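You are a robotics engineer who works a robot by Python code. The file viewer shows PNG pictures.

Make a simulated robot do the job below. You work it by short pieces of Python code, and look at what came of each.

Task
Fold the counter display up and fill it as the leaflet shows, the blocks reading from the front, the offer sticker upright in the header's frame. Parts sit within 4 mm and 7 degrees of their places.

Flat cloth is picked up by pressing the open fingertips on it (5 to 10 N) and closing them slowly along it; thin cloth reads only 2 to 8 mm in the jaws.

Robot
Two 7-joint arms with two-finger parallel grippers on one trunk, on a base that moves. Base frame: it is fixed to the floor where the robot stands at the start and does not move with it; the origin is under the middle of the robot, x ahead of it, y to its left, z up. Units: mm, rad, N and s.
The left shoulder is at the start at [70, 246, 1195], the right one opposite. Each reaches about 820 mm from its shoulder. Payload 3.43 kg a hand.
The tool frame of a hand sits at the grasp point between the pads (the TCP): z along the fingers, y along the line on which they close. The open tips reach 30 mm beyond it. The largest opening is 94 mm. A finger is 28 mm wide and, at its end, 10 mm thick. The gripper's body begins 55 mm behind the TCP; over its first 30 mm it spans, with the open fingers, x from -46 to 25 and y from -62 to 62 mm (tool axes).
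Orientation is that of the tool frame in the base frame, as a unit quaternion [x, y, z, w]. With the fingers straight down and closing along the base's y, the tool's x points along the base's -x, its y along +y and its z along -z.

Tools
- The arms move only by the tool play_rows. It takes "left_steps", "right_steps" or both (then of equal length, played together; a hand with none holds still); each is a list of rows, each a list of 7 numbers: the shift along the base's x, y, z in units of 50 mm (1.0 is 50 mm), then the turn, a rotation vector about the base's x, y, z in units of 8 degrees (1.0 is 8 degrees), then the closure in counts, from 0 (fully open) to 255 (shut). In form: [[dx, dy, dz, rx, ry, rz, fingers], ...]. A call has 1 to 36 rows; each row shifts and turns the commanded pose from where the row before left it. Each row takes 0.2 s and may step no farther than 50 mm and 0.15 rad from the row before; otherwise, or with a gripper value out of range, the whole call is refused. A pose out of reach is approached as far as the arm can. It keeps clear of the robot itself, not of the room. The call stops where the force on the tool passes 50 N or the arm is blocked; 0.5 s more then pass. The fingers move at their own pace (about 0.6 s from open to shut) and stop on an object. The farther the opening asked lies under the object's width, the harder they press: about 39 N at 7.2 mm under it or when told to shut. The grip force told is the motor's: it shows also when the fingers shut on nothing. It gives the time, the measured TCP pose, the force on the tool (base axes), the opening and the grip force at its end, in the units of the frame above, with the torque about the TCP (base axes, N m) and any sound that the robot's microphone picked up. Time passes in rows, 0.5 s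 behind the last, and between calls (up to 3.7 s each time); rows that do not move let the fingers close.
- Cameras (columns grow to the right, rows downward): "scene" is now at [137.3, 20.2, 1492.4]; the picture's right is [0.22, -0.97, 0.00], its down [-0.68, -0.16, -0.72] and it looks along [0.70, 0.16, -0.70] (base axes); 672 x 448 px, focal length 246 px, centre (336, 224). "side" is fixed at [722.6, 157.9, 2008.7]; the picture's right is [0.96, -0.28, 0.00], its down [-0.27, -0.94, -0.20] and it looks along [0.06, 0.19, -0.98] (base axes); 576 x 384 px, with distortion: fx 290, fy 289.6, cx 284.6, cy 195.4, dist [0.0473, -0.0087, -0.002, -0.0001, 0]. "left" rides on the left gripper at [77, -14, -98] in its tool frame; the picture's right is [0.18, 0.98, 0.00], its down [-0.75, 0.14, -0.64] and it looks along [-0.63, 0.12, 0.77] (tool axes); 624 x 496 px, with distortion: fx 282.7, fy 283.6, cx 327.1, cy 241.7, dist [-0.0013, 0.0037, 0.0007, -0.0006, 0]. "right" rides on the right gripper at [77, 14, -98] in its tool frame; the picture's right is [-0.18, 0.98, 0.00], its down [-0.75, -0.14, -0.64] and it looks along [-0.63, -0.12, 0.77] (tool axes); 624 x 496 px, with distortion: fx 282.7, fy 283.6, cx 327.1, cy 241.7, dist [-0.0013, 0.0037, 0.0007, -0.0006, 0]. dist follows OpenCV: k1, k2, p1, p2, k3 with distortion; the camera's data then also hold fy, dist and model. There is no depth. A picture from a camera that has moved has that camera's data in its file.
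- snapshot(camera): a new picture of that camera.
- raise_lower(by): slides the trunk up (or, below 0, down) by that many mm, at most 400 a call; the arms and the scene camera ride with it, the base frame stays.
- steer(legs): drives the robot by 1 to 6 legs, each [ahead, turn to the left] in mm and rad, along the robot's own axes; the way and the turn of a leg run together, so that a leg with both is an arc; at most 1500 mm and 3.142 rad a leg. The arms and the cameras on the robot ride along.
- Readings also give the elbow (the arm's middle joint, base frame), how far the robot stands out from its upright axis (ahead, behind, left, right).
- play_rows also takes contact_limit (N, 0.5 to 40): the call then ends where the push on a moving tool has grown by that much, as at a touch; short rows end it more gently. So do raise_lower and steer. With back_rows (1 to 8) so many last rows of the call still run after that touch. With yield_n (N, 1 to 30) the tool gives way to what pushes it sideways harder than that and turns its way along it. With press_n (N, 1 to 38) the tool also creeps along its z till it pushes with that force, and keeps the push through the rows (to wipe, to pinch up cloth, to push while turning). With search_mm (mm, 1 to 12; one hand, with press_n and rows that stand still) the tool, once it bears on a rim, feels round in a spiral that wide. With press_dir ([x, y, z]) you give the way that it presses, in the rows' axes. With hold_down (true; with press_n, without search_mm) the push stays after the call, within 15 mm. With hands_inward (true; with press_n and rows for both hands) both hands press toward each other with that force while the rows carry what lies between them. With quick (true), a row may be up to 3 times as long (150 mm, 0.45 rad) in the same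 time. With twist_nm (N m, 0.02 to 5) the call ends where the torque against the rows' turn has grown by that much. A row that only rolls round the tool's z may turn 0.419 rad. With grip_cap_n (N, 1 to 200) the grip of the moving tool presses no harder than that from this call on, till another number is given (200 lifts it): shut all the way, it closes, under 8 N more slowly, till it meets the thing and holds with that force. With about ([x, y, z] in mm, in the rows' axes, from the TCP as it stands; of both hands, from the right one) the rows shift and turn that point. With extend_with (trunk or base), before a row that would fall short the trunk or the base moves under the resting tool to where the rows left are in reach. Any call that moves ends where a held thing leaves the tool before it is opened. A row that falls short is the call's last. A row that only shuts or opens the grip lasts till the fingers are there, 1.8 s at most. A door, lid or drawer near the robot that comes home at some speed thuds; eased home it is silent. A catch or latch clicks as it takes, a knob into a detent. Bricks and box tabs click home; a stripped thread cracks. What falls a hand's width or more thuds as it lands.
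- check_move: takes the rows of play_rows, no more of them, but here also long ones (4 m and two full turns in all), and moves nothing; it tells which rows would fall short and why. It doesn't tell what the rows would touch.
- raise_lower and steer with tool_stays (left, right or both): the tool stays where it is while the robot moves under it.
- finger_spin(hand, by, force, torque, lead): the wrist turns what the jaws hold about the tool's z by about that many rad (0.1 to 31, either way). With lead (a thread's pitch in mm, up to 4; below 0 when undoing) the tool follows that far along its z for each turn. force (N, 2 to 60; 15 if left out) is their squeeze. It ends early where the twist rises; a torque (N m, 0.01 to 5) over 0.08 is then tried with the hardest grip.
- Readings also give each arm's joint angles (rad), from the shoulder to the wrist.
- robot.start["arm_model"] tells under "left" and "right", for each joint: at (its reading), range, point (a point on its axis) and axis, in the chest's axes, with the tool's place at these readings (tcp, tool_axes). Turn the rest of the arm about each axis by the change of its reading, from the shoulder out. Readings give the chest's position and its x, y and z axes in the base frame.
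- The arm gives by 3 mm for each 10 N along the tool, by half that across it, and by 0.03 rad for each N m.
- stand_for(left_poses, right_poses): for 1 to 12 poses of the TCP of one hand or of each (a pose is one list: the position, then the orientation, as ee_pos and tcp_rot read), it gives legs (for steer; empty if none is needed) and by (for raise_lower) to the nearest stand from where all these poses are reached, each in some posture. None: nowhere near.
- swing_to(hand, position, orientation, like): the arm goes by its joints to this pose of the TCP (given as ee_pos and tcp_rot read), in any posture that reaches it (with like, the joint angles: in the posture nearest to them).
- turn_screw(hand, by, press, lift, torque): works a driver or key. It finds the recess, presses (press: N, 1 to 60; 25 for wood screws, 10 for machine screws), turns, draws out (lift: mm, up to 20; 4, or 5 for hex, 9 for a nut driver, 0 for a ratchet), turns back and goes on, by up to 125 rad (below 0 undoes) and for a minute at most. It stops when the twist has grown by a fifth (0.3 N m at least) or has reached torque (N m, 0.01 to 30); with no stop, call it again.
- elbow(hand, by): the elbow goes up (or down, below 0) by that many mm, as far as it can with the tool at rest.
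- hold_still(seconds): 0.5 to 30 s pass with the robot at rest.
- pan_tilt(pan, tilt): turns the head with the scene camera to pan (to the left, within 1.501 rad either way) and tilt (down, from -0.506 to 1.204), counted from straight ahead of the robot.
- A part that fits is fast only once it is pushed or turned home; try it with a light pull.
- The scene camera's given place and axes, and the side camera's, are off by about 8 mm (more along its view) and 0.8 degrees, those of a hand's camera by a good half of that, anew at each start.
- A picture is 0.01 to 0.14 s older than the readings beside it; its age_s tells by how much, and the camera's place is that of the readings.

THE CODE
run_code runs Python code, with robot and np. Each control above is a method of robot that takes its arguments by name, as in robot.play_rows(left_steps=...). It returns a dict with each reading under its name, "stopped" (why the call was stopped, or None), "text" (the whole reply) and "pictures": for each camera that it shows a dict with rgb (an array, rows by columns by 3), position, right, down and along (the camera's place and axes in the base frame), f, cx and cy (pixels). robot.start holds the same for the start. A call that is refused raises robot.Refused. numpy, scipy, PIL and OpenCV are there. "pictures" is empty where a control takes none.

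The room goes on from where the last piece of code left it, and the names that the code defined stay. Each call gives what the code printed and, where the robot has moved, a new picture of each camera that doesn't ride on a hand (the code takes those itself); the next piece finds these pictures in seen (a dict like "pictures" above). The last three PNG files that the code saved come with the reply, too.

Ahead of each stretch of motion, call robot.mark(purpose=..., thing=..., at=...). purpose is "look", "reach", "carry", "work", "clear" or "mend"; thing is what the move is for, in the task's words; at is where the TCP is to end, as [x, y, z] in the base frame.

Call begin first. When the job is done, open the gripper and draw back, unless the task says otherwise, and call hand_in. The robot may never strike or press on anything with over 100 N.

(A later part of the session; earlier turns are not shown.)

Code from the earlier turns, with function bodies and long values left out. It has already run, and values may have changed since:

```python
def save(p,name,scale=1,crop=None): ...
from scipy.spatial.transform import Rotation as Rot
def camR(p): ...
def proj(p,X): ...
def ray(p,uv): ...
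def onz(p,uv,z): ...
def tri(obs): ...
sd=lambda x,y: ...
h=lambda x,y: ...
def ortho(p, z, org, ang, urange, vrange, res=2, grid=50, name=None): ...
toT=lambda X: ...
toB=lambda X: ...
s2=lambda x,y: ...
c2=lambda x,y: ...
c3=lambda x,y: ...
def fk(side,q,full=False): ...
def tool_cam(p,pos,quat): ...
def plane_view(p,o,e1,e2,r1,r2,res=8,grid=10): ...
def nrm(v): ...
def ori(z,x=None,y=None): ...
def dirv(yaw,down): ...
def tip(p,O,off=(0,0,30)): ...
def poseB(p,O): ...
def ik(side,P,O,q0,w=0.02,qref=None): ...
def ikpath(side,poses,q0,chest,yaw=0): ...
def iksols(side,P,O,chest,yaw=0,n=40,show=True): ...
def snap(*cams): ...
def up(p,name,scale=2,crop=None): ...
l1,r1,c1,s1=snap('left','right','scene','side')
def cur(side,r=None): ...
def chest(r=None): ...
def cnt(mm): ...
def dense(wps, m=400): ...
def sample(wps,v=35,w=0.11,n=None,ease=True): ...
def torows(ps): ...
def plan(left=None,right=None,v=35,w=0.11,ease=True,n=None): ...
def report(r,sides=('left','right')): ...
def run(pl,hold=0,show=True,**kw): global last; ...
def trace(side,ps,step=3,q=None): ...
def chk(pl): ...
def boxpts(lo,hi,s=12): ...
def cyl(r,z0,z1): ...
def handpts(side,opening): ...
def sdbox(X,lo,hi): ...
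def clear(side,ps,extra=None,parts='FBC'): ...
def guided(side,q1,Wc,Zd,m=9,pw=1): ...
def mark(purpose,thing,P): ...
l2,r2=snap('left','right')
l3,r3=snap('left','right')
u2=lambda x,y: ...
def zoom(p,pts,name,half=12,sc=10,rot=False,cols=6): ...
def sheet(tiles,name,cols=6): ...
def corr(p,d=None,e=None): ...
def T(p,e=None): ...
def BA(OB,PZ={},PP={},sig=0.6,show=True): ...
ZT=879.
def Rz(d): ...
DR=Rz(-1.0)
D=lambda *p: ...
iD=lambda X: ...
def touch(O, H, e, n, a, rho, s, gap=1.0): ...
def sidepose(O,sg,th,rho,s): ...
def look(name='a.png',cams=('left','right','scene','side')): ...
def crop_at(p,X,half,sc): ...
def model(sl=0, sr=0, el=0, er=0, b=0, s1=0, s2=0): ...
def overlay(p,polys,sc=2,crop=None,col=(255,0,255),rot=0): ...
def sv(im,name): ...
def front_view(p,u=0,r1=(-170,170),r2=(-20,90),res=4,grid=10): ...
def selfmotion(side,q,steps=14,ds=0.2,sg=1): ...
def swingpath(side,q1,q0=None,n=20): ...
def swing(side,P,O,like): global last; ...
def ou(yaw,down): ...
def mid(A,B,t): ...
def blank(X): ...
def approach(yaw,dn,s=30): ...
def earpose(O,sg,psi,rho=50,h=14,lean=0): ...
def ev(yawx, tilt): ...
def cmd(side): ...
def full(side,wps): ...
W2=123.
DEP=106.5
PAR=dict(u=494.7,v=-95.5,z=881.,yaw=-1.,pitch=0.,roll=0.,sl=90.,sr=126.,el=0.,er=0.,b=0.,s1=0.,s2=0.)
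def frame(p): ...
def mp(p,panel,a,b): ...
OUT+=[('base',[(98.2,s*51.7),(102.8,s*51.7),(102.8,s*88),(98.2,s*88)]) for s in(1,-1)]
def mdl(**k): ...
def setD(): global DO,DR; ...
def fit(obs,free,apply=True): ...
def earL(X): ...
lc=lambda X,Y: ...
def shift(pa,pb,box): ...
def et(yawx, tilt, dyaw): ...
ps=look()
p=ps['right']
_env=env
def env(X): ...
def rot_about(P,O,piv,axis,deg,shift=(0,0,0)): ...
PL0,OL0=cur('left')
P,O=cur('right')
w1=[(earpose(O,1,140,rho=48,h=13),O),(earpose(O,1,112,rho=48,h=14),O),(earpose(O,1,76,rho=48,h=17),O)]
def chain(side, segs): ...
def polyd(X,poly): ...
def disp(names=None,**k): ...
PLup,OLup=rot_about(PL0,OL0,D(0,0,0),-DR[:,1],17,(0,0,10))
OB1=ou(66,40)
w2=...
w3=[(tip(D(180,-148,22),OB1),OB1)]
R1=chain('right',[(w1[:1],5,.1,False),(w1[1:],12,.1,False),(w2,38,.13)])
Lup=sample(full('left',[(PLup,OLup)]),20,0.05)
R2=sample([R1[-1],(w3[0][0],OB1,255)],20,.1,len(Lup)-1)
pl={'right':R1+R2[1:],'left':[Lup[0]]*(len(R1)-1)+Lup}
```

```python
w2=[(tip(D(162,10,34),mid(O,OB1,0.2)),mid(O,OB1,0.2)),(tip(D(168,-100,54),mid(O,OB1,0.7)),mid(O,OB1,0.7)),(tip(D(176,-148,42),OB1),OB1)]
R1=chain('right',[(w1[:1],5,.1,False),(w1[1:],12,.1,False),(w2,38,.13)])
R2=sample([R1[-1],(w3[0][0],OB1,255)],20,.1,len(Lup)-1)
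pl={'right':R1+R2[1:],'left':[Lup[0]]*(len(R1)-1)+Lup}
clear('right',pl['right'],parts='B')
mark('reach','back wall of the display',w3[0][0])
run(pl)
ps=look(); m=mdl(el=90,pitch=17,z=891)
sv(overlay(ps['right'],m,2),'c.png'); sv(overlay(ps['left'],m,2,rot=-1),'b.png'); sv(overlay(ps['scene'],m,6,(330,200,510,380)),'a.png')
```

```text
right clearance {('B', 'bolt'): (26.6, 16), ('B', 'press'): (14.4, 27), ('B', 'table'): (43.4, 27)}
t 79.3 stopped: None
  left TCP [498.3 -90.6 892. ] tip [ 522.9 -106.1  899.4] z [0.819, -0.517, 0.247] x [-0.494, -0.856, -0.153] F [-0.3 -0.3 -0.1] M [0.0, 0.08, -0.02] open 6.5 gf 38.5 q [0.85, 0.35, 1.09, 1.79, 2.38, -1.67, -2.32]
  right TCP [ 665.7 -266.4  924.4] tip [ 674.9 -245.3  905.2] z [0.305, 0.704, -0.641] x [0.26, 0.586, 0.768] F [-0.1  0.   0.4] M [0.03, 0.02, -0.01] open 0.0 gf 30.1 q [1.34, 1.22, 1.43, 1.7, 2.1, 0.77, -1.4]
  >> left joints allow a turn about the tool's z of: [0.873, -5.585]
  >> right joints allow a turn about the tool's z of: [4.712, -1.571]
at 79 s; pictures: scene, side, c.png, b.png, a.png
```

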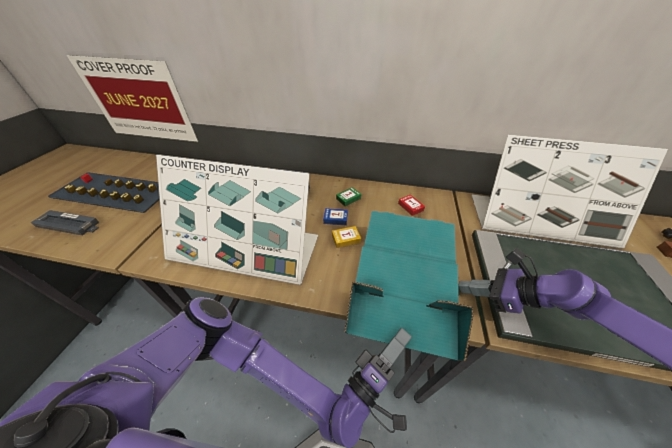

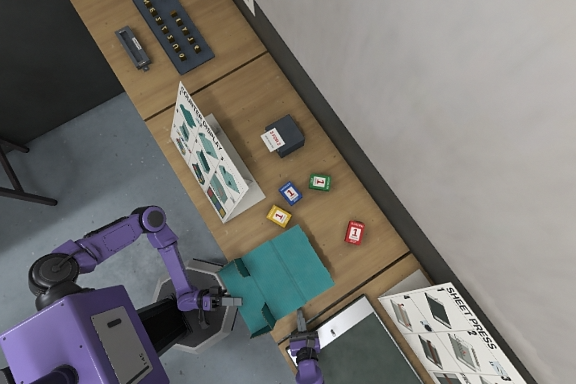

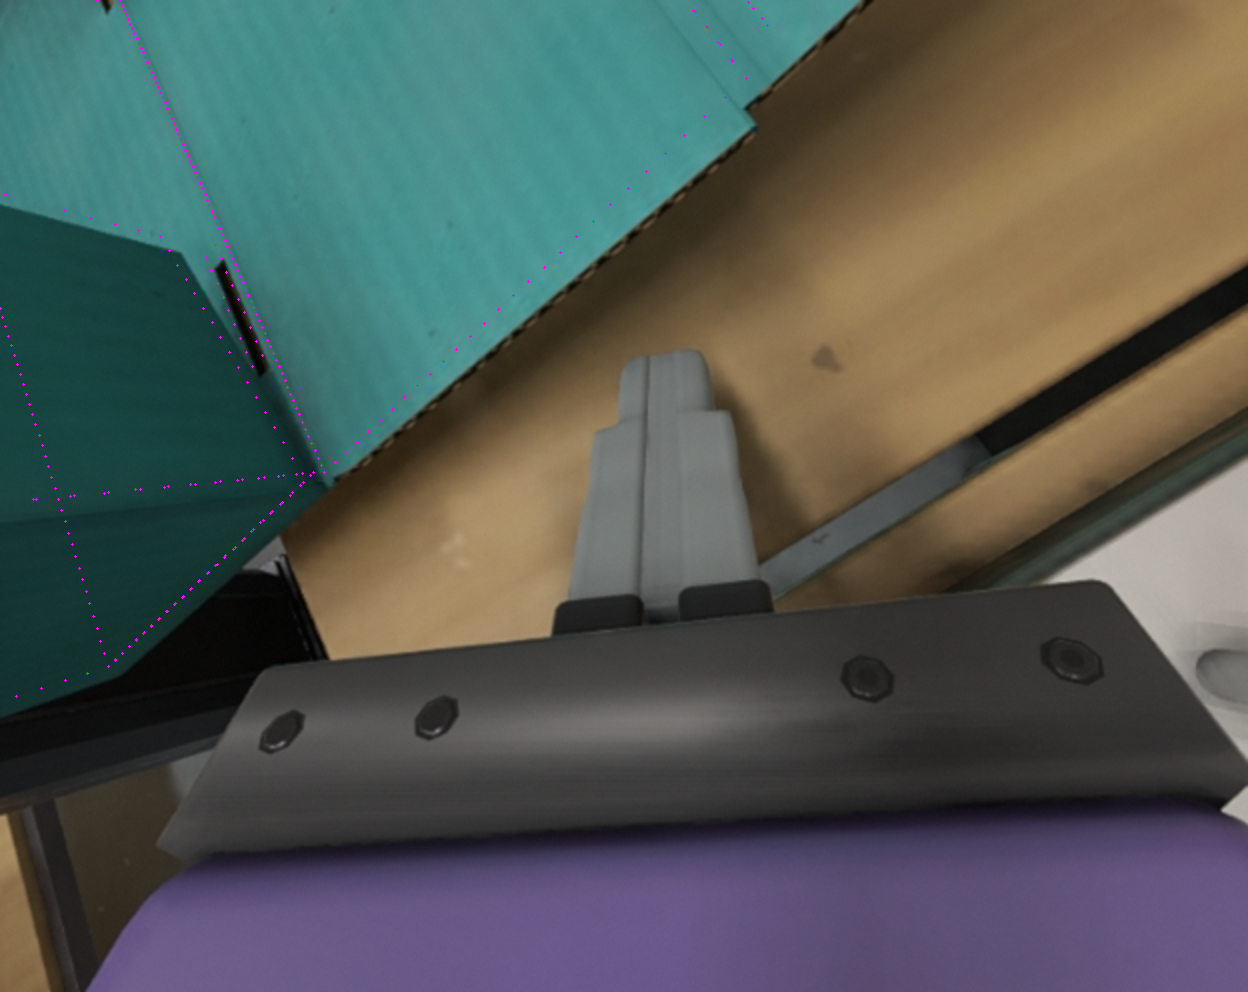

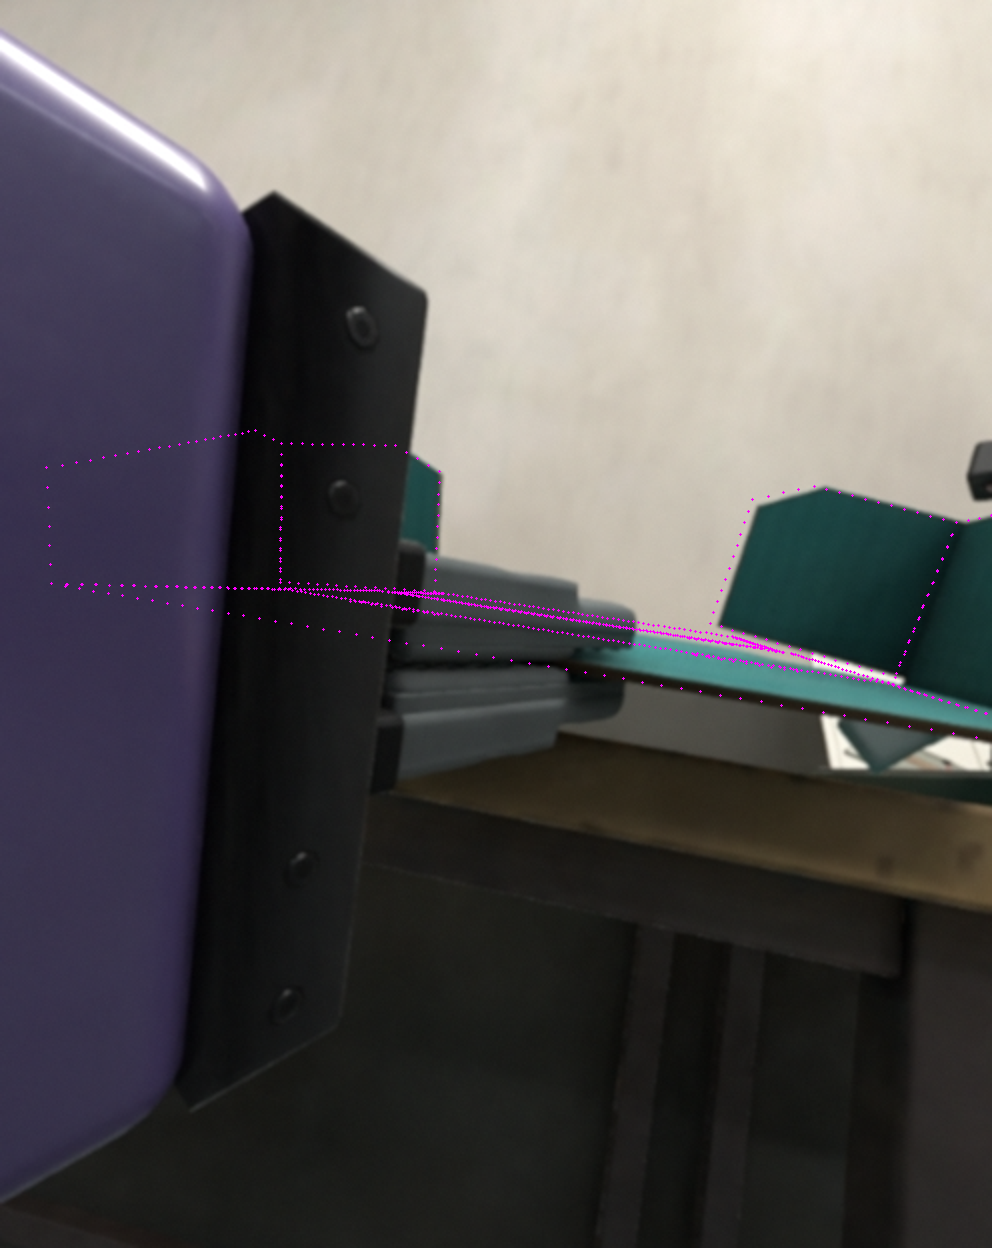

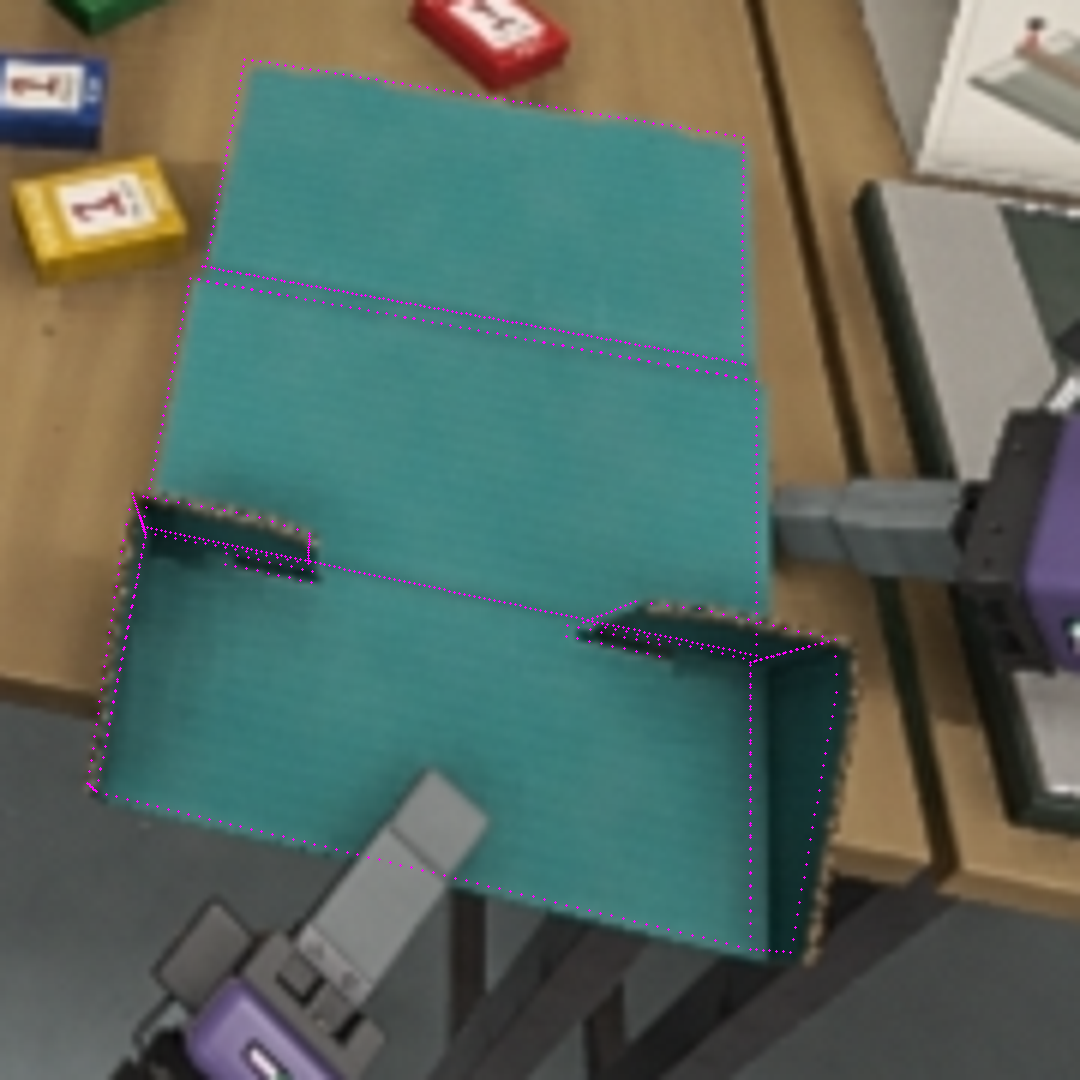

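```python
PAR.update(el=92.,er=91.,sl=85.,sr=81.)
FC=handpts('right',0)[0]; FC=np.vstack([FC,boxpts((-14,-17,-55),(14,17,4),3),boxpts((-14,-9.5,4),(14,9.5,29),3)])
def wallpose(O,th,rho,vt):
    t=np.radians(th); e=DR@np.array([np.cos(t),0,np.sin(t)]); n=DR@np.array([-np.sin(t),0,np.cos(t)])
    P=D(DEP,vt,0)+e*rho-30*O[:,2]; X=P+FC@O.T; k=iD(X)[:,1]>-125
    return P-n*(((X[k]-D(DEP,0,0))@n).max()+1)
OBa=ou(70,34)
wb0=[(tip(D(186,-125,22),OB1),OB1),(tip(D(190,-104,24),OBa),OBa)]
wb=[]
for th,rho,vt,yaw,dn in((38,88,-96,75,24),(50,92,-84,82,14),(65,93,-72,89,5),(78,92,-66,93,0),(91,90,-64,94,0)):
    o=ou(yaw,dn); wb.append((wallpose(o,th,rho,vt),o)); print(th,iD(wb[-1][0]+30*o[:,2]))
    clear('right',[(wb[-1][0],o,255)],disp(b=th),parts='BC')
R0=chain('right',[(wb0,18,.06)])
Ldn=sample(full('left',[(PL0+[0,0,-0.3],OL0)]),20,0.05)
Rm=sample([R0[-1],(wb[0][0],wb[0][1],255)],20,.1,len(Ldn)-1)
R3=sample([Rm[-1]]+[(a,b,255) for a,b in wb[1:]],16,.08)
plA={'right':R0+Rm[1:],'left':[Ldn[0]]*(len(R0)-1)+Ldn}
chk({'right':plA['right']+R3[1:],'left':plA['left']+[Ldn[-1]]*(len(R3)-1)})
clear('right',R0,disp(pitch=17,z=891,b=-3)); clear('right',Rm+R3); trace('right',plA['right']+R3[1:],5)
```

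```text
38 [200.8 -96.   22.2]
right clearance {('B', 'table'): (16.8, 0), ('B', 'press'): (-4.1, 0), ('B', 'bolt'): (12.8, 0), ('B', 'base'): (51.9, 0), ('B', 'sr'): (24.8, 0), ('B', 'er'): (24.8, 0), ('B', 'b'): (38.5, 0), ('B', 's1'): (43.0, 0), ('B', 's2'): (45.4, 0)}
50 [191.9 -84.   48.4]
right clearance {('B', 'table'): (26.3, 0), ('B', 'press'): (4.6, 0), ('B', 'bolt'): (6.5, 0), ('B', 'base'): (51.3, 0), ('B', 'sr'): (29.0, 0), ('B', 'er'): (29.0, 0), ('B', 'b'): (33.6, 0), ('B', 's1'): (38.1, 0), ('B', 's2'): (40.4, 0)}
65 [168.2 -72.   73.8]
right clearance {('B', 'table'): (37.4, 0), ('B', 'press'): (9.5, 0), ('B', 'bolt'): (16.1, 0), ('B', 'base'): (50.2, 0), ('B', 'sr'): (24.4, 0), ('B', 'er'): (24.4, 0), ('B', 'b'): (28.8, 0), ('B', 's1'): (33.3, 0), ('B', 's2'): (35.1, 0), ('C', 's2'): (57.7, 0)}
78 [144.3 -66.   86. ]
right clearance {('B', 'table'): (33.9, 0), ('B', 'press'): (4.9, 0), ('B', 'bolt'): (25.7, 0), ('B', 'base'): (49.2, 0), ('B', 'sr'): (20.6, 0), ('B', 'er'): (20.6, 0), ('B', 'b'): (25.9, 0), ('B', 's1'): (30.6, 0), ('B', 's2'): (33.6, 0)}
91 [121.2 -64.   90.3]
right clearance {('B', 'table'): (38.2, 0), ('B', 'press'): (9.2, 0), ('B', 'bolt'): (45.2, 0), ('B', 'base'): (51.0, 0), ('B', 'sr'): (17.9, 0), ('B', 'er'): (18.2, 0), ('B', 'b'): (24.5, 0), ('B', 's1'): (29.2, 0), ('B', 's2'): (32.0, 0)}
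24 rows: every row is in reach
right clearance {('F', 'table'): (13.3, 3), ('F', 'press'): (24.8, 0), ('F', 'b'): (-0.7, 5), ('F', 's1'): (22.8, 6), ('F', 's2'): (29.2, 6), ('B', 'table'): (35.4, 6), ('B', 'press'): (6.4, 6), ('B', 'bolt'): (25.6, 0), ('B', 'sr'): (23.9, 4), ('B', 'er'): (23.9, 4), ('B', 'base'): (37.3, 6), ('B', 'b'): (34.9, 6), ('F', 'base'): (58.5, 4), ('B', 's1'): (53.6, 6), ('B', 's2'): (56.5, 6)}
right clearance {('F', 'table'): (11.5, 9), ('F', 'press'): (38.1, 8), ('B', 'table'): (16.8, 9), ('B', 'press'): (-4.1, 8), ('B', 'bolt'): (6.8, 12)}
0 tip [ 674.9 -245.3  905.2] wrist [ 607.7 -400.2 1046.2] elbow [ 318.7 -525.7 1162.3] [1.34, 1.22, 1.43, 1.69, 2.11, 0.77, -1.4] 0.0
5 tip [ 683.8 -202.6  904.7] wrist [ 620.4 -371.8 1030.2] elbow [ 339.  -512.6 1147.3] [1.26, 1.12, 1.5, 1.65, 2.21, 0.74, -1.51] 0.0
10 tip [ 689.7 -196.7  904. ] wrist [ 632.2 -380.6 1010.2] elbow [ 344.7 -505.3 1130.7] [1.16, 1.08, 1.59, 1.55, 2.36, 0.83, -1.75] 0.0
15 tip [ 694.3 -191.1  907.5] wrist [ 645.5 -388.7  991. ] elbow [ 352.2 -495.5 1114.7] [1.08, 1.02, 1.66, 1.43, 2.46, 0.96, -1.96] 0.0
20 tip [ 661.9 -168.6  955.3] wrist [ 658.6 -387.7  973.8] elbow [ 360.7 -482.1 1096.6] [1.0, 0.94, 1.75, 1.33, 2.56, 1.36, -2.31] 0.0
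24 tip [ 615.5 -160.4  971.3] wrist [ 630.9 -379.9  971.3] elbow [ 342.5 -495.6 1098.5] [0.95, 1.02, 1.76, 1.47, 2.6, 1.41, -2.37] 0.0
at 79 s; pictures: scene, side
```

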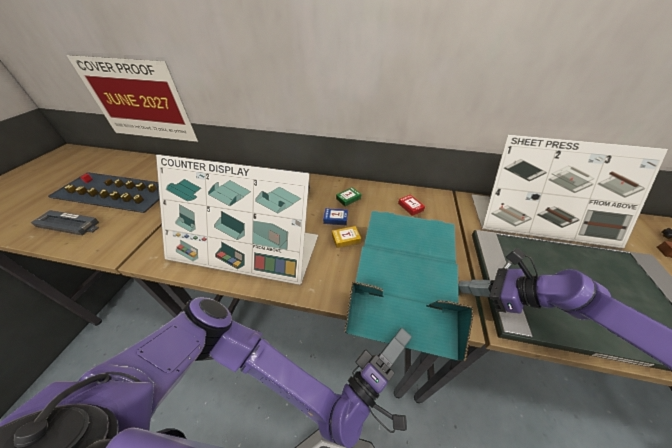

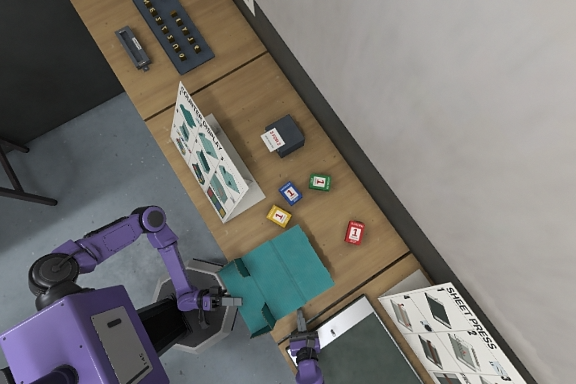

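```python
_hp=handpts
def handpts(side,opening):
    F,B,C=_hp(side,opening); return F,np.vstack([B,cyl(66,-250,-170)]),C
OBa=ou(68,38)
wb0=[(tip(D(185,-125,22),OB1),OB1),(tip(D(188,-106,24),OBa),OBa)]
wb=[]
for th,rho,vt,yaw,dn in((46,86,-98,70,34),(56,90,-88,76,29),(68,92,-77,84,23),(80,92,-68,91,18),(91,92,-64,93,14)):
    o=ou(yaw,dn); wb.append((wallpose(o,th,rho,vt),o)); print(th,iD(wb[-1][0]+30*o[:,2]))
    clear('right',[(wb[-1][0],o,255)],disp(b=th),parts='BC')
R0=chain('right',[(wb0,18,.06)])
Rm=sample([R0[-1],(wb[0][0],wb[0][1],255)],20,.1,len(Ldn)-1)
R3=sample([Rm[-1]]+[(a,b,255) for a,b in wb[1:]],16,.08)
plA={'right':R0+Rm[1:],'left':[Ldn[0]]*(len(R0)-1)+Ldn}
chk({'right':plA['right']+R3[1:],'left':plA['left']+[Ldn[-1]]*(len(R3)-1)})
clear('right',R0+Rm+R3)
```

```text
46 [200.7 -98.   28.6]
right clearance {('B', 'table'): (40.0, 0), ('B', 'press'): (12.0, 0), ('B', 'bolt'): (20.6, 0), ('B', 'base'): (57.3, 0), ('B', 'sr'): (19.8, 0), ('B', 'er'): (19.8, 0), ('B', 'b'): (28.7, 0), ('B', 's1'): (32.5, 0), ('B', 's2'): (34.3, 0), ('C', 's2'): (48.0, 0)}
56 [193.9 -88.   49.6]
right clearance {('B', 'table'): (52.6, 0), ('B', 'press'): (29.5, 0), ('B', 'bolt'): (18.9, 0), ('B', 'sr'): (26.0, 0), ('B', 'er'): (26.0, 0), ('B', 'b'): (25.6, 0), ('B', 's1'): (27.4, 0), ('B', 's2'): (28.1, 0), ('C', 's2'): (31.3, 0)}
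68 [172.9 -77.   72.4]
right clearance {('B', 'press'): (47.4, 0), ('B', 'bolt'): (22.7, 0), ('B', 'sr'): (31.5, 0), ('B', 'er'): (31.7, 0), ('B', 'b'): (23.8, 0), ('B', 's1'): (25.8, 0), ('B', 's2'): (24.6, 0), ('C', 's2'): (24.0, 0)}
80 [144.2 -68.   86.8]
right clearance {('B', 'press'): (56.2, 0), ('B', 'bolt'): (39.0, 0), ('B', 'sr'): (31.8, 0), ('B', 'er'): (31.8, 0), ('B', 'b'): (21.5, 0), ('B', 's1'): (23.9, 0), ('B', 's2'): (21.6, 0), ('C', 's2'): (25.2, 0)}
91 [121.3 -64.   92.3]
right clearance {('B', 'press'): (50.7, 0), ('B', 'bolt'): (49.9, 0), ('B', 'sr'): (26.8, 0), ('B', 'er'): (26.8, 0), ('B', 'b'): (20.3, 0), ('B', 's1'): (23.1, 0), ('B', 's2'): (21.8, 0), ('C', 's2'): (35.1, 0)}
21 rows: every row is in reach
right clearance {('F', 'table'): (13.3, 2), ('F', 'press'): (24.8, 0), ('B', 'table'): (40.0, 14), ('B', 'press'): (11.8, 10), ('B', 'bolt'): (18.3, 17)}
at 79 s; pictures: scene, side
```

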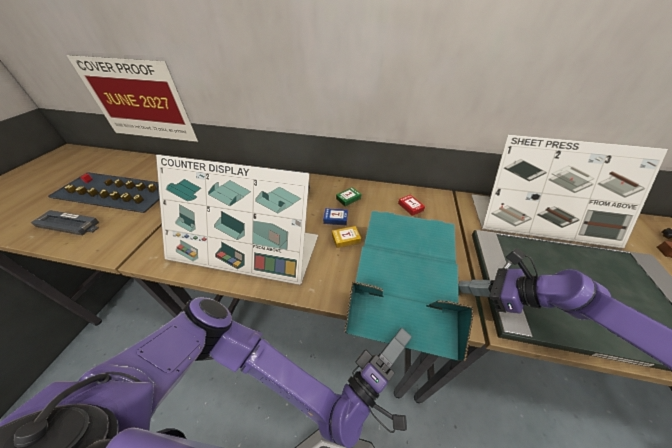

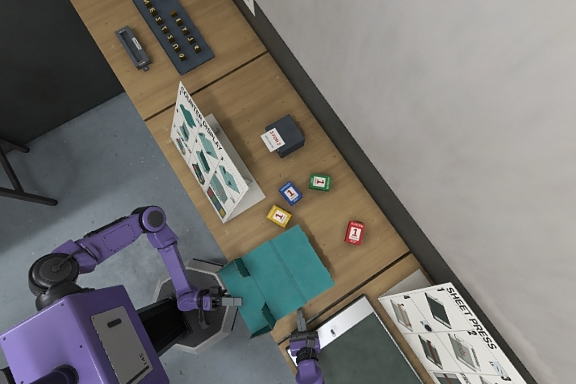

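```python
mark('work','back wall of the display',wb[0][0])
run(plA,hold=2)
ps=look(); m=mdl(b=46)
sv(overlay(ps['right'],m,2),'c.png'); sv(overlay(ps['left'],m,2,rot=-1),'b.png'); sv(overlay(ps['scene'],m,6,(330,190,510,380)),'a.png')
```

```text
t 82.1 stopped: None
  left TCP [497.4 -88.6 883.1] tip [ 523.2 -103.9  884. ] z [0.861, -0.508, 0.032] x [-0.509, -0.861, 0.01] F [0.3 3.2 3.8] M [-0.64, -0.62, 0.43] open 7.0 gf 39.3 q [0.83, 0.39, 1.16, 1.91, 2.56, -1.57, -2.35]
  right TCP [ 685.5 -217.5  923.5] tip [ 694.3 -194.2  906.8] z [0.292, 0.777, -0.558] x [0.19, 0.525, 0.83] F [ 0.1 -2.1 -3.5] M [0.04, -0.05, 0.0] open 0.0 gf 30.2 q [1.25, 1.09, 1.51, 1.61, 2.23, 0.74, -1.52]
  >> left_mean force: [-1.1, 2.49, 3.41]
  >> right_mean force: [0.58, -2.03, -4.08]
  >> left joints allow a turn about the tool's z of: [0.873, -5.934]
  >> right joints allow a turn about the tool's z of: [4.887, -1.571]
at 82 s; pictures: scene, side, c.png, b.png, a.png
```

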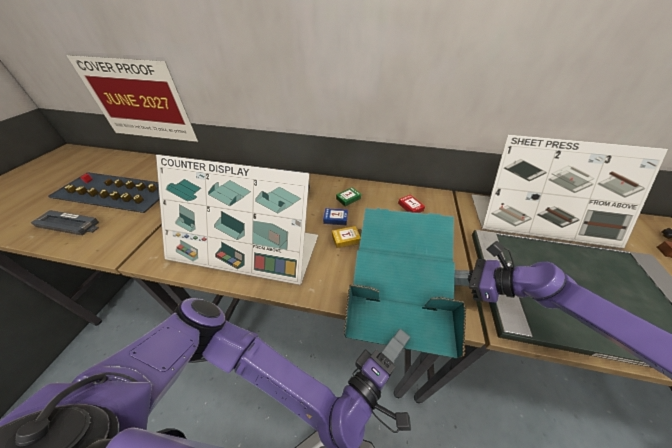

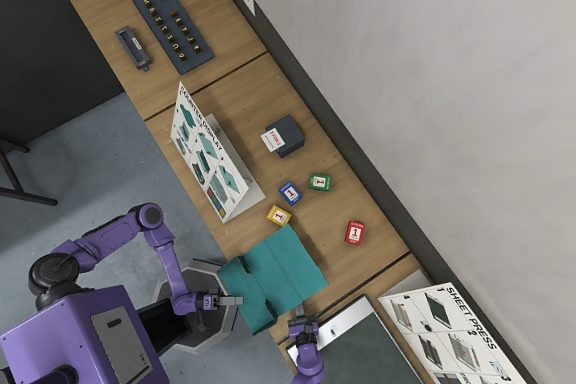

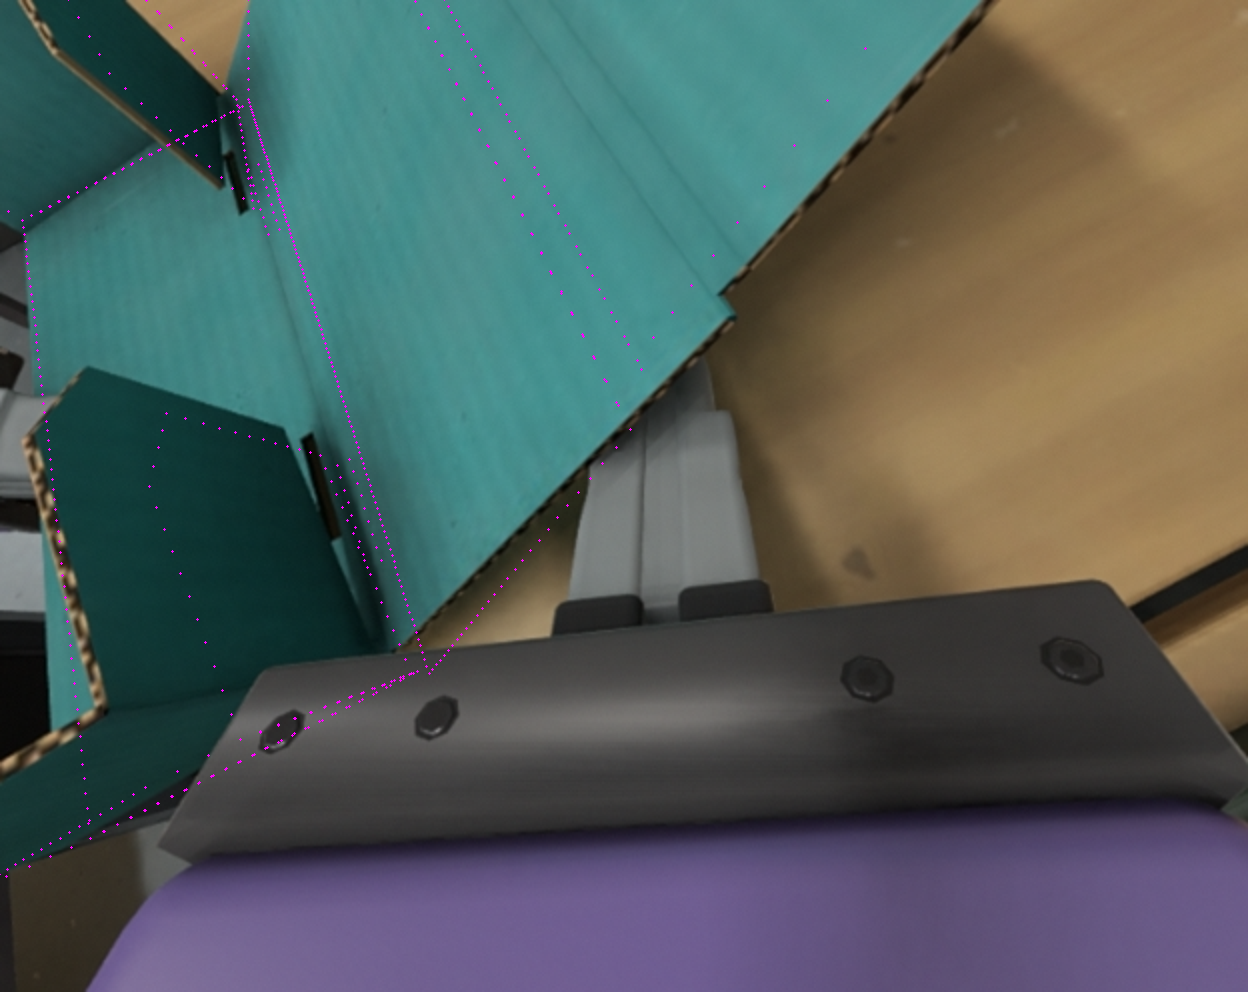

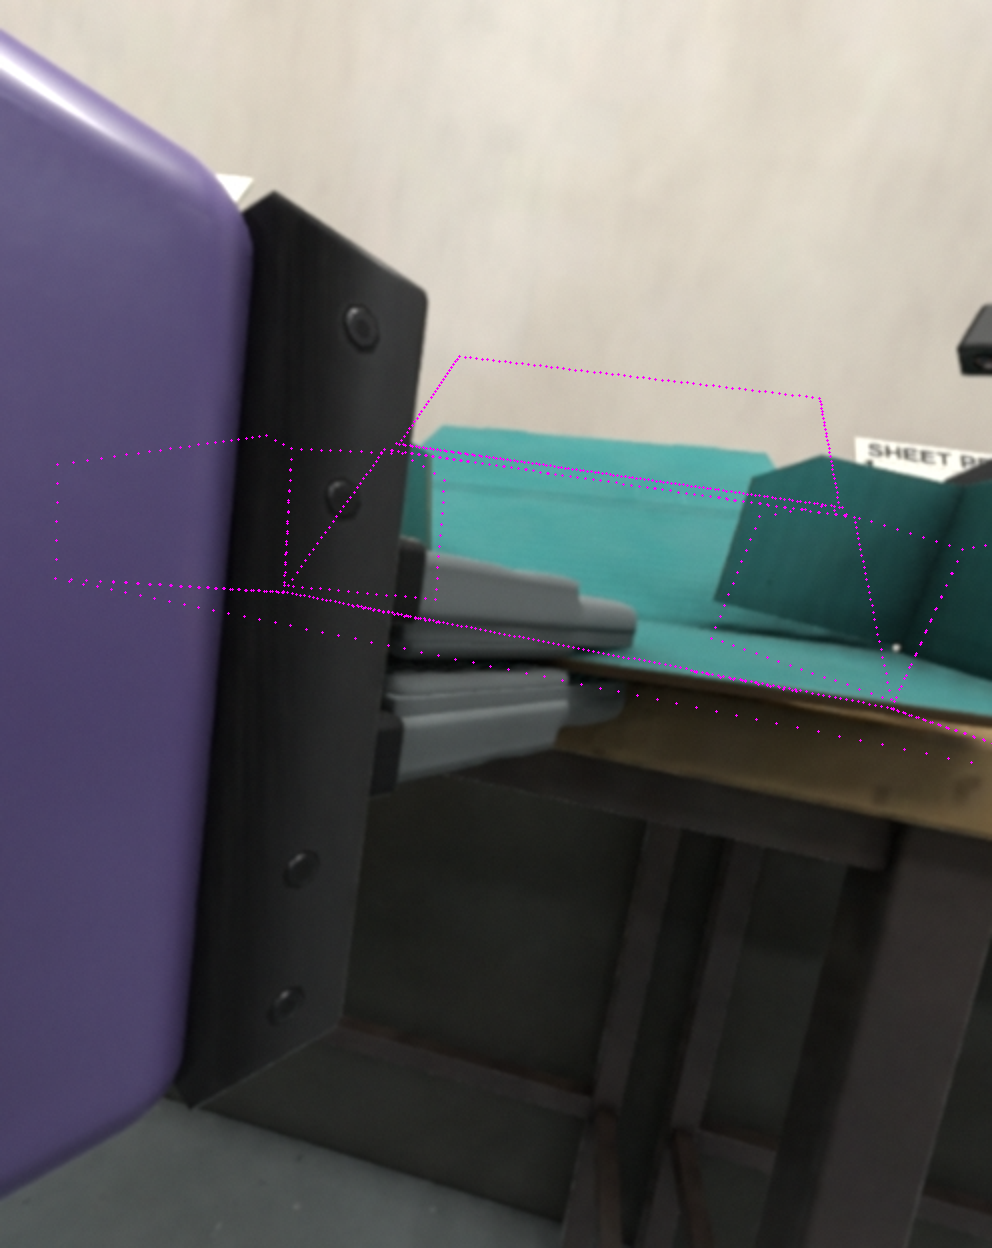

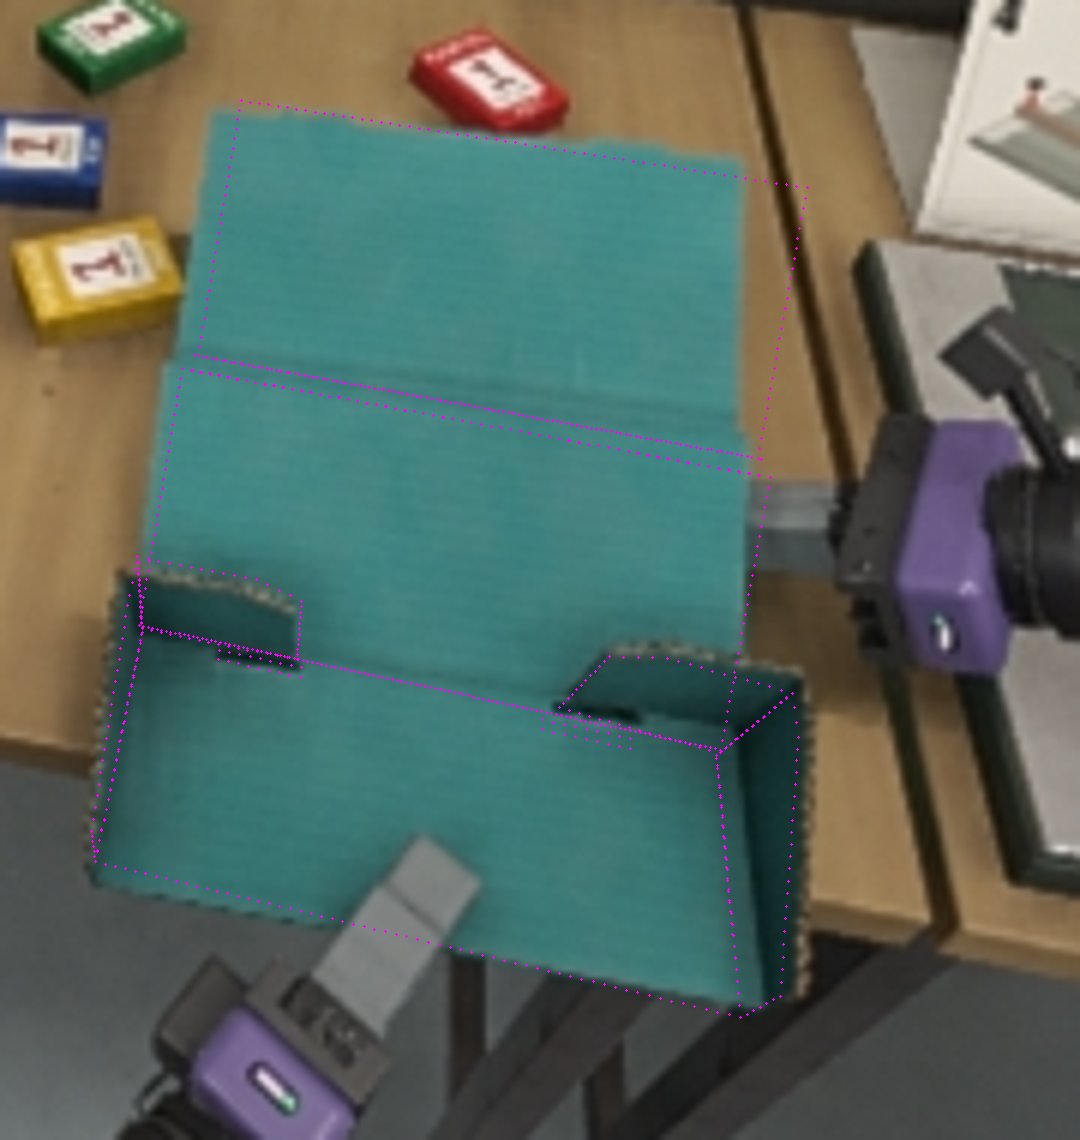

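```python
wb=[]
for th,rho,vt,yaw,dn in((54,100,-90,75,30),(62,104,-80,83,25),(71,106,-70,91,20),(81,104,-62,97,16),(90,102,-58,98,13)):
    o=ou(yaw,dn); wb.append((wallpose(o,th,rho,vt),o)); print(th,iD(wb[-1][0]+30*o[:,2]))
    clear('right',[(wb[-1][0],o,255)],disp(b=th),parts='BC')
pl=plan(right=wb,v=12,w=.06); chk(pl); clear('right',pl['right'])
```

```text
54 [201.5 -90.   54.6]
right clearance {('B', 'table'): (59.3, 0), ('B', 'press'): (33.8, 0), ('B', 'bolt'): (13.7, 0), ('B', 'sr'): (31.7, 0), ('B', 'er'): (31.7, 0), ('B', 'b'): (28.9, 0), ('B', 's1'): (31.0, 0), ('B', 's2'): (29.4, 0), ('C', 's2'): (34.8, 0)}
62 [189.1 -80.   73.9]
right clearance {('B', 'press'): (50.6, 0), ('B', 'bolt'): (10.6, 0), ('B', 'sr'): (36.9, 0), ('B', 'er'): (36.9, 0), ('B', 'b'): (28.9, 0), ('B', 's1'): (29.9, 0), ('B', 's2'): (25.4, 0), ('C', 's2'): (24.2, 0)}
71 [166.6 -70.   91.4]
right clearance {('B', 'bolt'): (26.4, 0), ('B', 'sr'): (37.6, 0), ('B', 'er'): (37.6, 0), ('B', 'b'): (26.7, 0), ('B', 's1'): (28.7, 0), ('B', 's2'): (22.3, 0), ('C', 's2'): (22.0, 0)}
81 [140.8 -62.   99.9]
right clearance {('B', 'bolt'): (28.9, 0), ('B', 'sr'): (34.2, 0), ('B', 'er'): (34.2, 0), ('B', 'b'): (22.2, 0), ('B', 's1'): (24.7, 0), ('B', 's2'): (18.7, 0), ('C', 's2'): (23.8, 0)}
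90 [121.2 -58.  102. ]
right clearance {('B', 'press'): (56.8, 0), ('B', 'bolt'): (36.4, 0), ('B', 'sr'): (26.3, 0), ('B', 'er'): (26.3, 0), ('B', 'b'): (18.6, 0), ('B', 's1'): (21.9, 0), ('B', 's2'): (18.8, 0), ('C', 's2'): (33.9, 0)}
14 rows: every row is in reach
right clearance {('F', 'table'): (16.6, 0), ('F', 'press'): (52.4, 0), ('B', 'table'): (37.2, 0), ('B', 'press'): (10.6, 0), ('B', 'bolt'): (8.8, 5)}
at 82 s; pictures: scene, side
```

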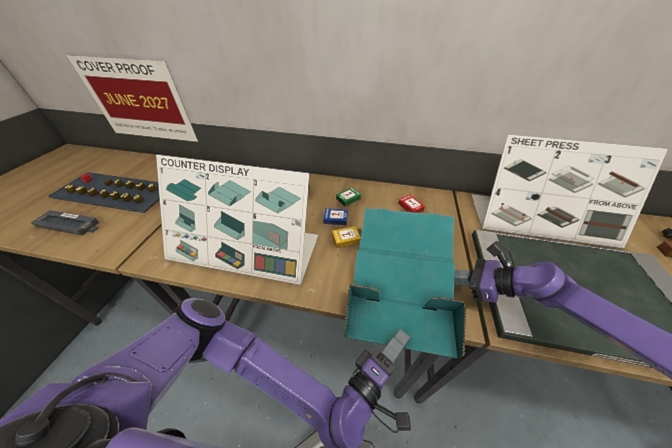

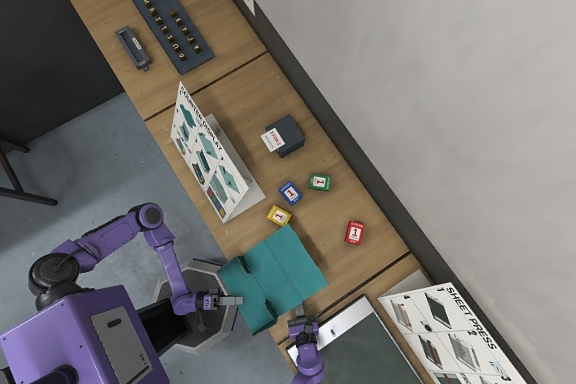

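```python
wb=[]
for th,rho,vt,yaw,dn in((54,96,-90,73,31),(62,100,-80,80,26),(71,104,-70,90,20)):
    o=ou(yaw,dn); wb.append((wallpose(o,th,rho,vt),o))
pl=plan(right=wb,v=12,w=.06); clear('right',pl['right'])
mark('work','back wall of the display',wb[-1][0])
run(pl,hold=2,contact_limit=8)
ps=look(); m=mdl(b=71)
sv(overlay(ps['right'],m,2),'c.png'); sv(overlay(ps['left'],m,2,rot=-1),'b.png'); sv(overlay(ps['scene'],m,6,(330,190,510,380)),'a.png')
```

```text
right clearance {('F', 'table'): (16.6, 0), ('F', 'press'): (52.4, 0), ('B', 'table'): (37.2, 0), ('B', 'press'): (10.6, 0), ('B', 'bolt'): (15.5, 5)}
t 85.6 stopped: None
  left TCP [497.8 -89.9 881.6] tip [ 523.5 -105.3  882.2] z [0.858, -0.513, 0.02] x [-0.514, -0.858, -0.001] F [-1.6  1.1  0.2] M [-0.26, -0.26, 0.03] open 6.5 gf 39.3 q [0.84, 0.39, 1.15, 1.92, 2.57, -1.56, -2.37]
  right TCP [ 661.7 -194.9  981.7] tip [ 661.6 -166.7  971.4] z [-0.002, 0.939, -0.344] x [0.004, 0.344, 0.939] F [ 1.6 -1.5 -2.2] M [0.07, 0.02, 0.03] open 0.0 gf 30.1 q [1.22, 1.02, 1.64, 1.48, 2.37, 1.23, -2.0]
  >> left_mean force: [-1.82, 1.34, 1.08]
  >> right_mean force: [1.39, -1.29, -0.94]
  >> right joints allow a turn about the tool's z of: [5.236, -1.047]
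at 86 s; pictures: scene, side, c.png, b.png, a.png
```

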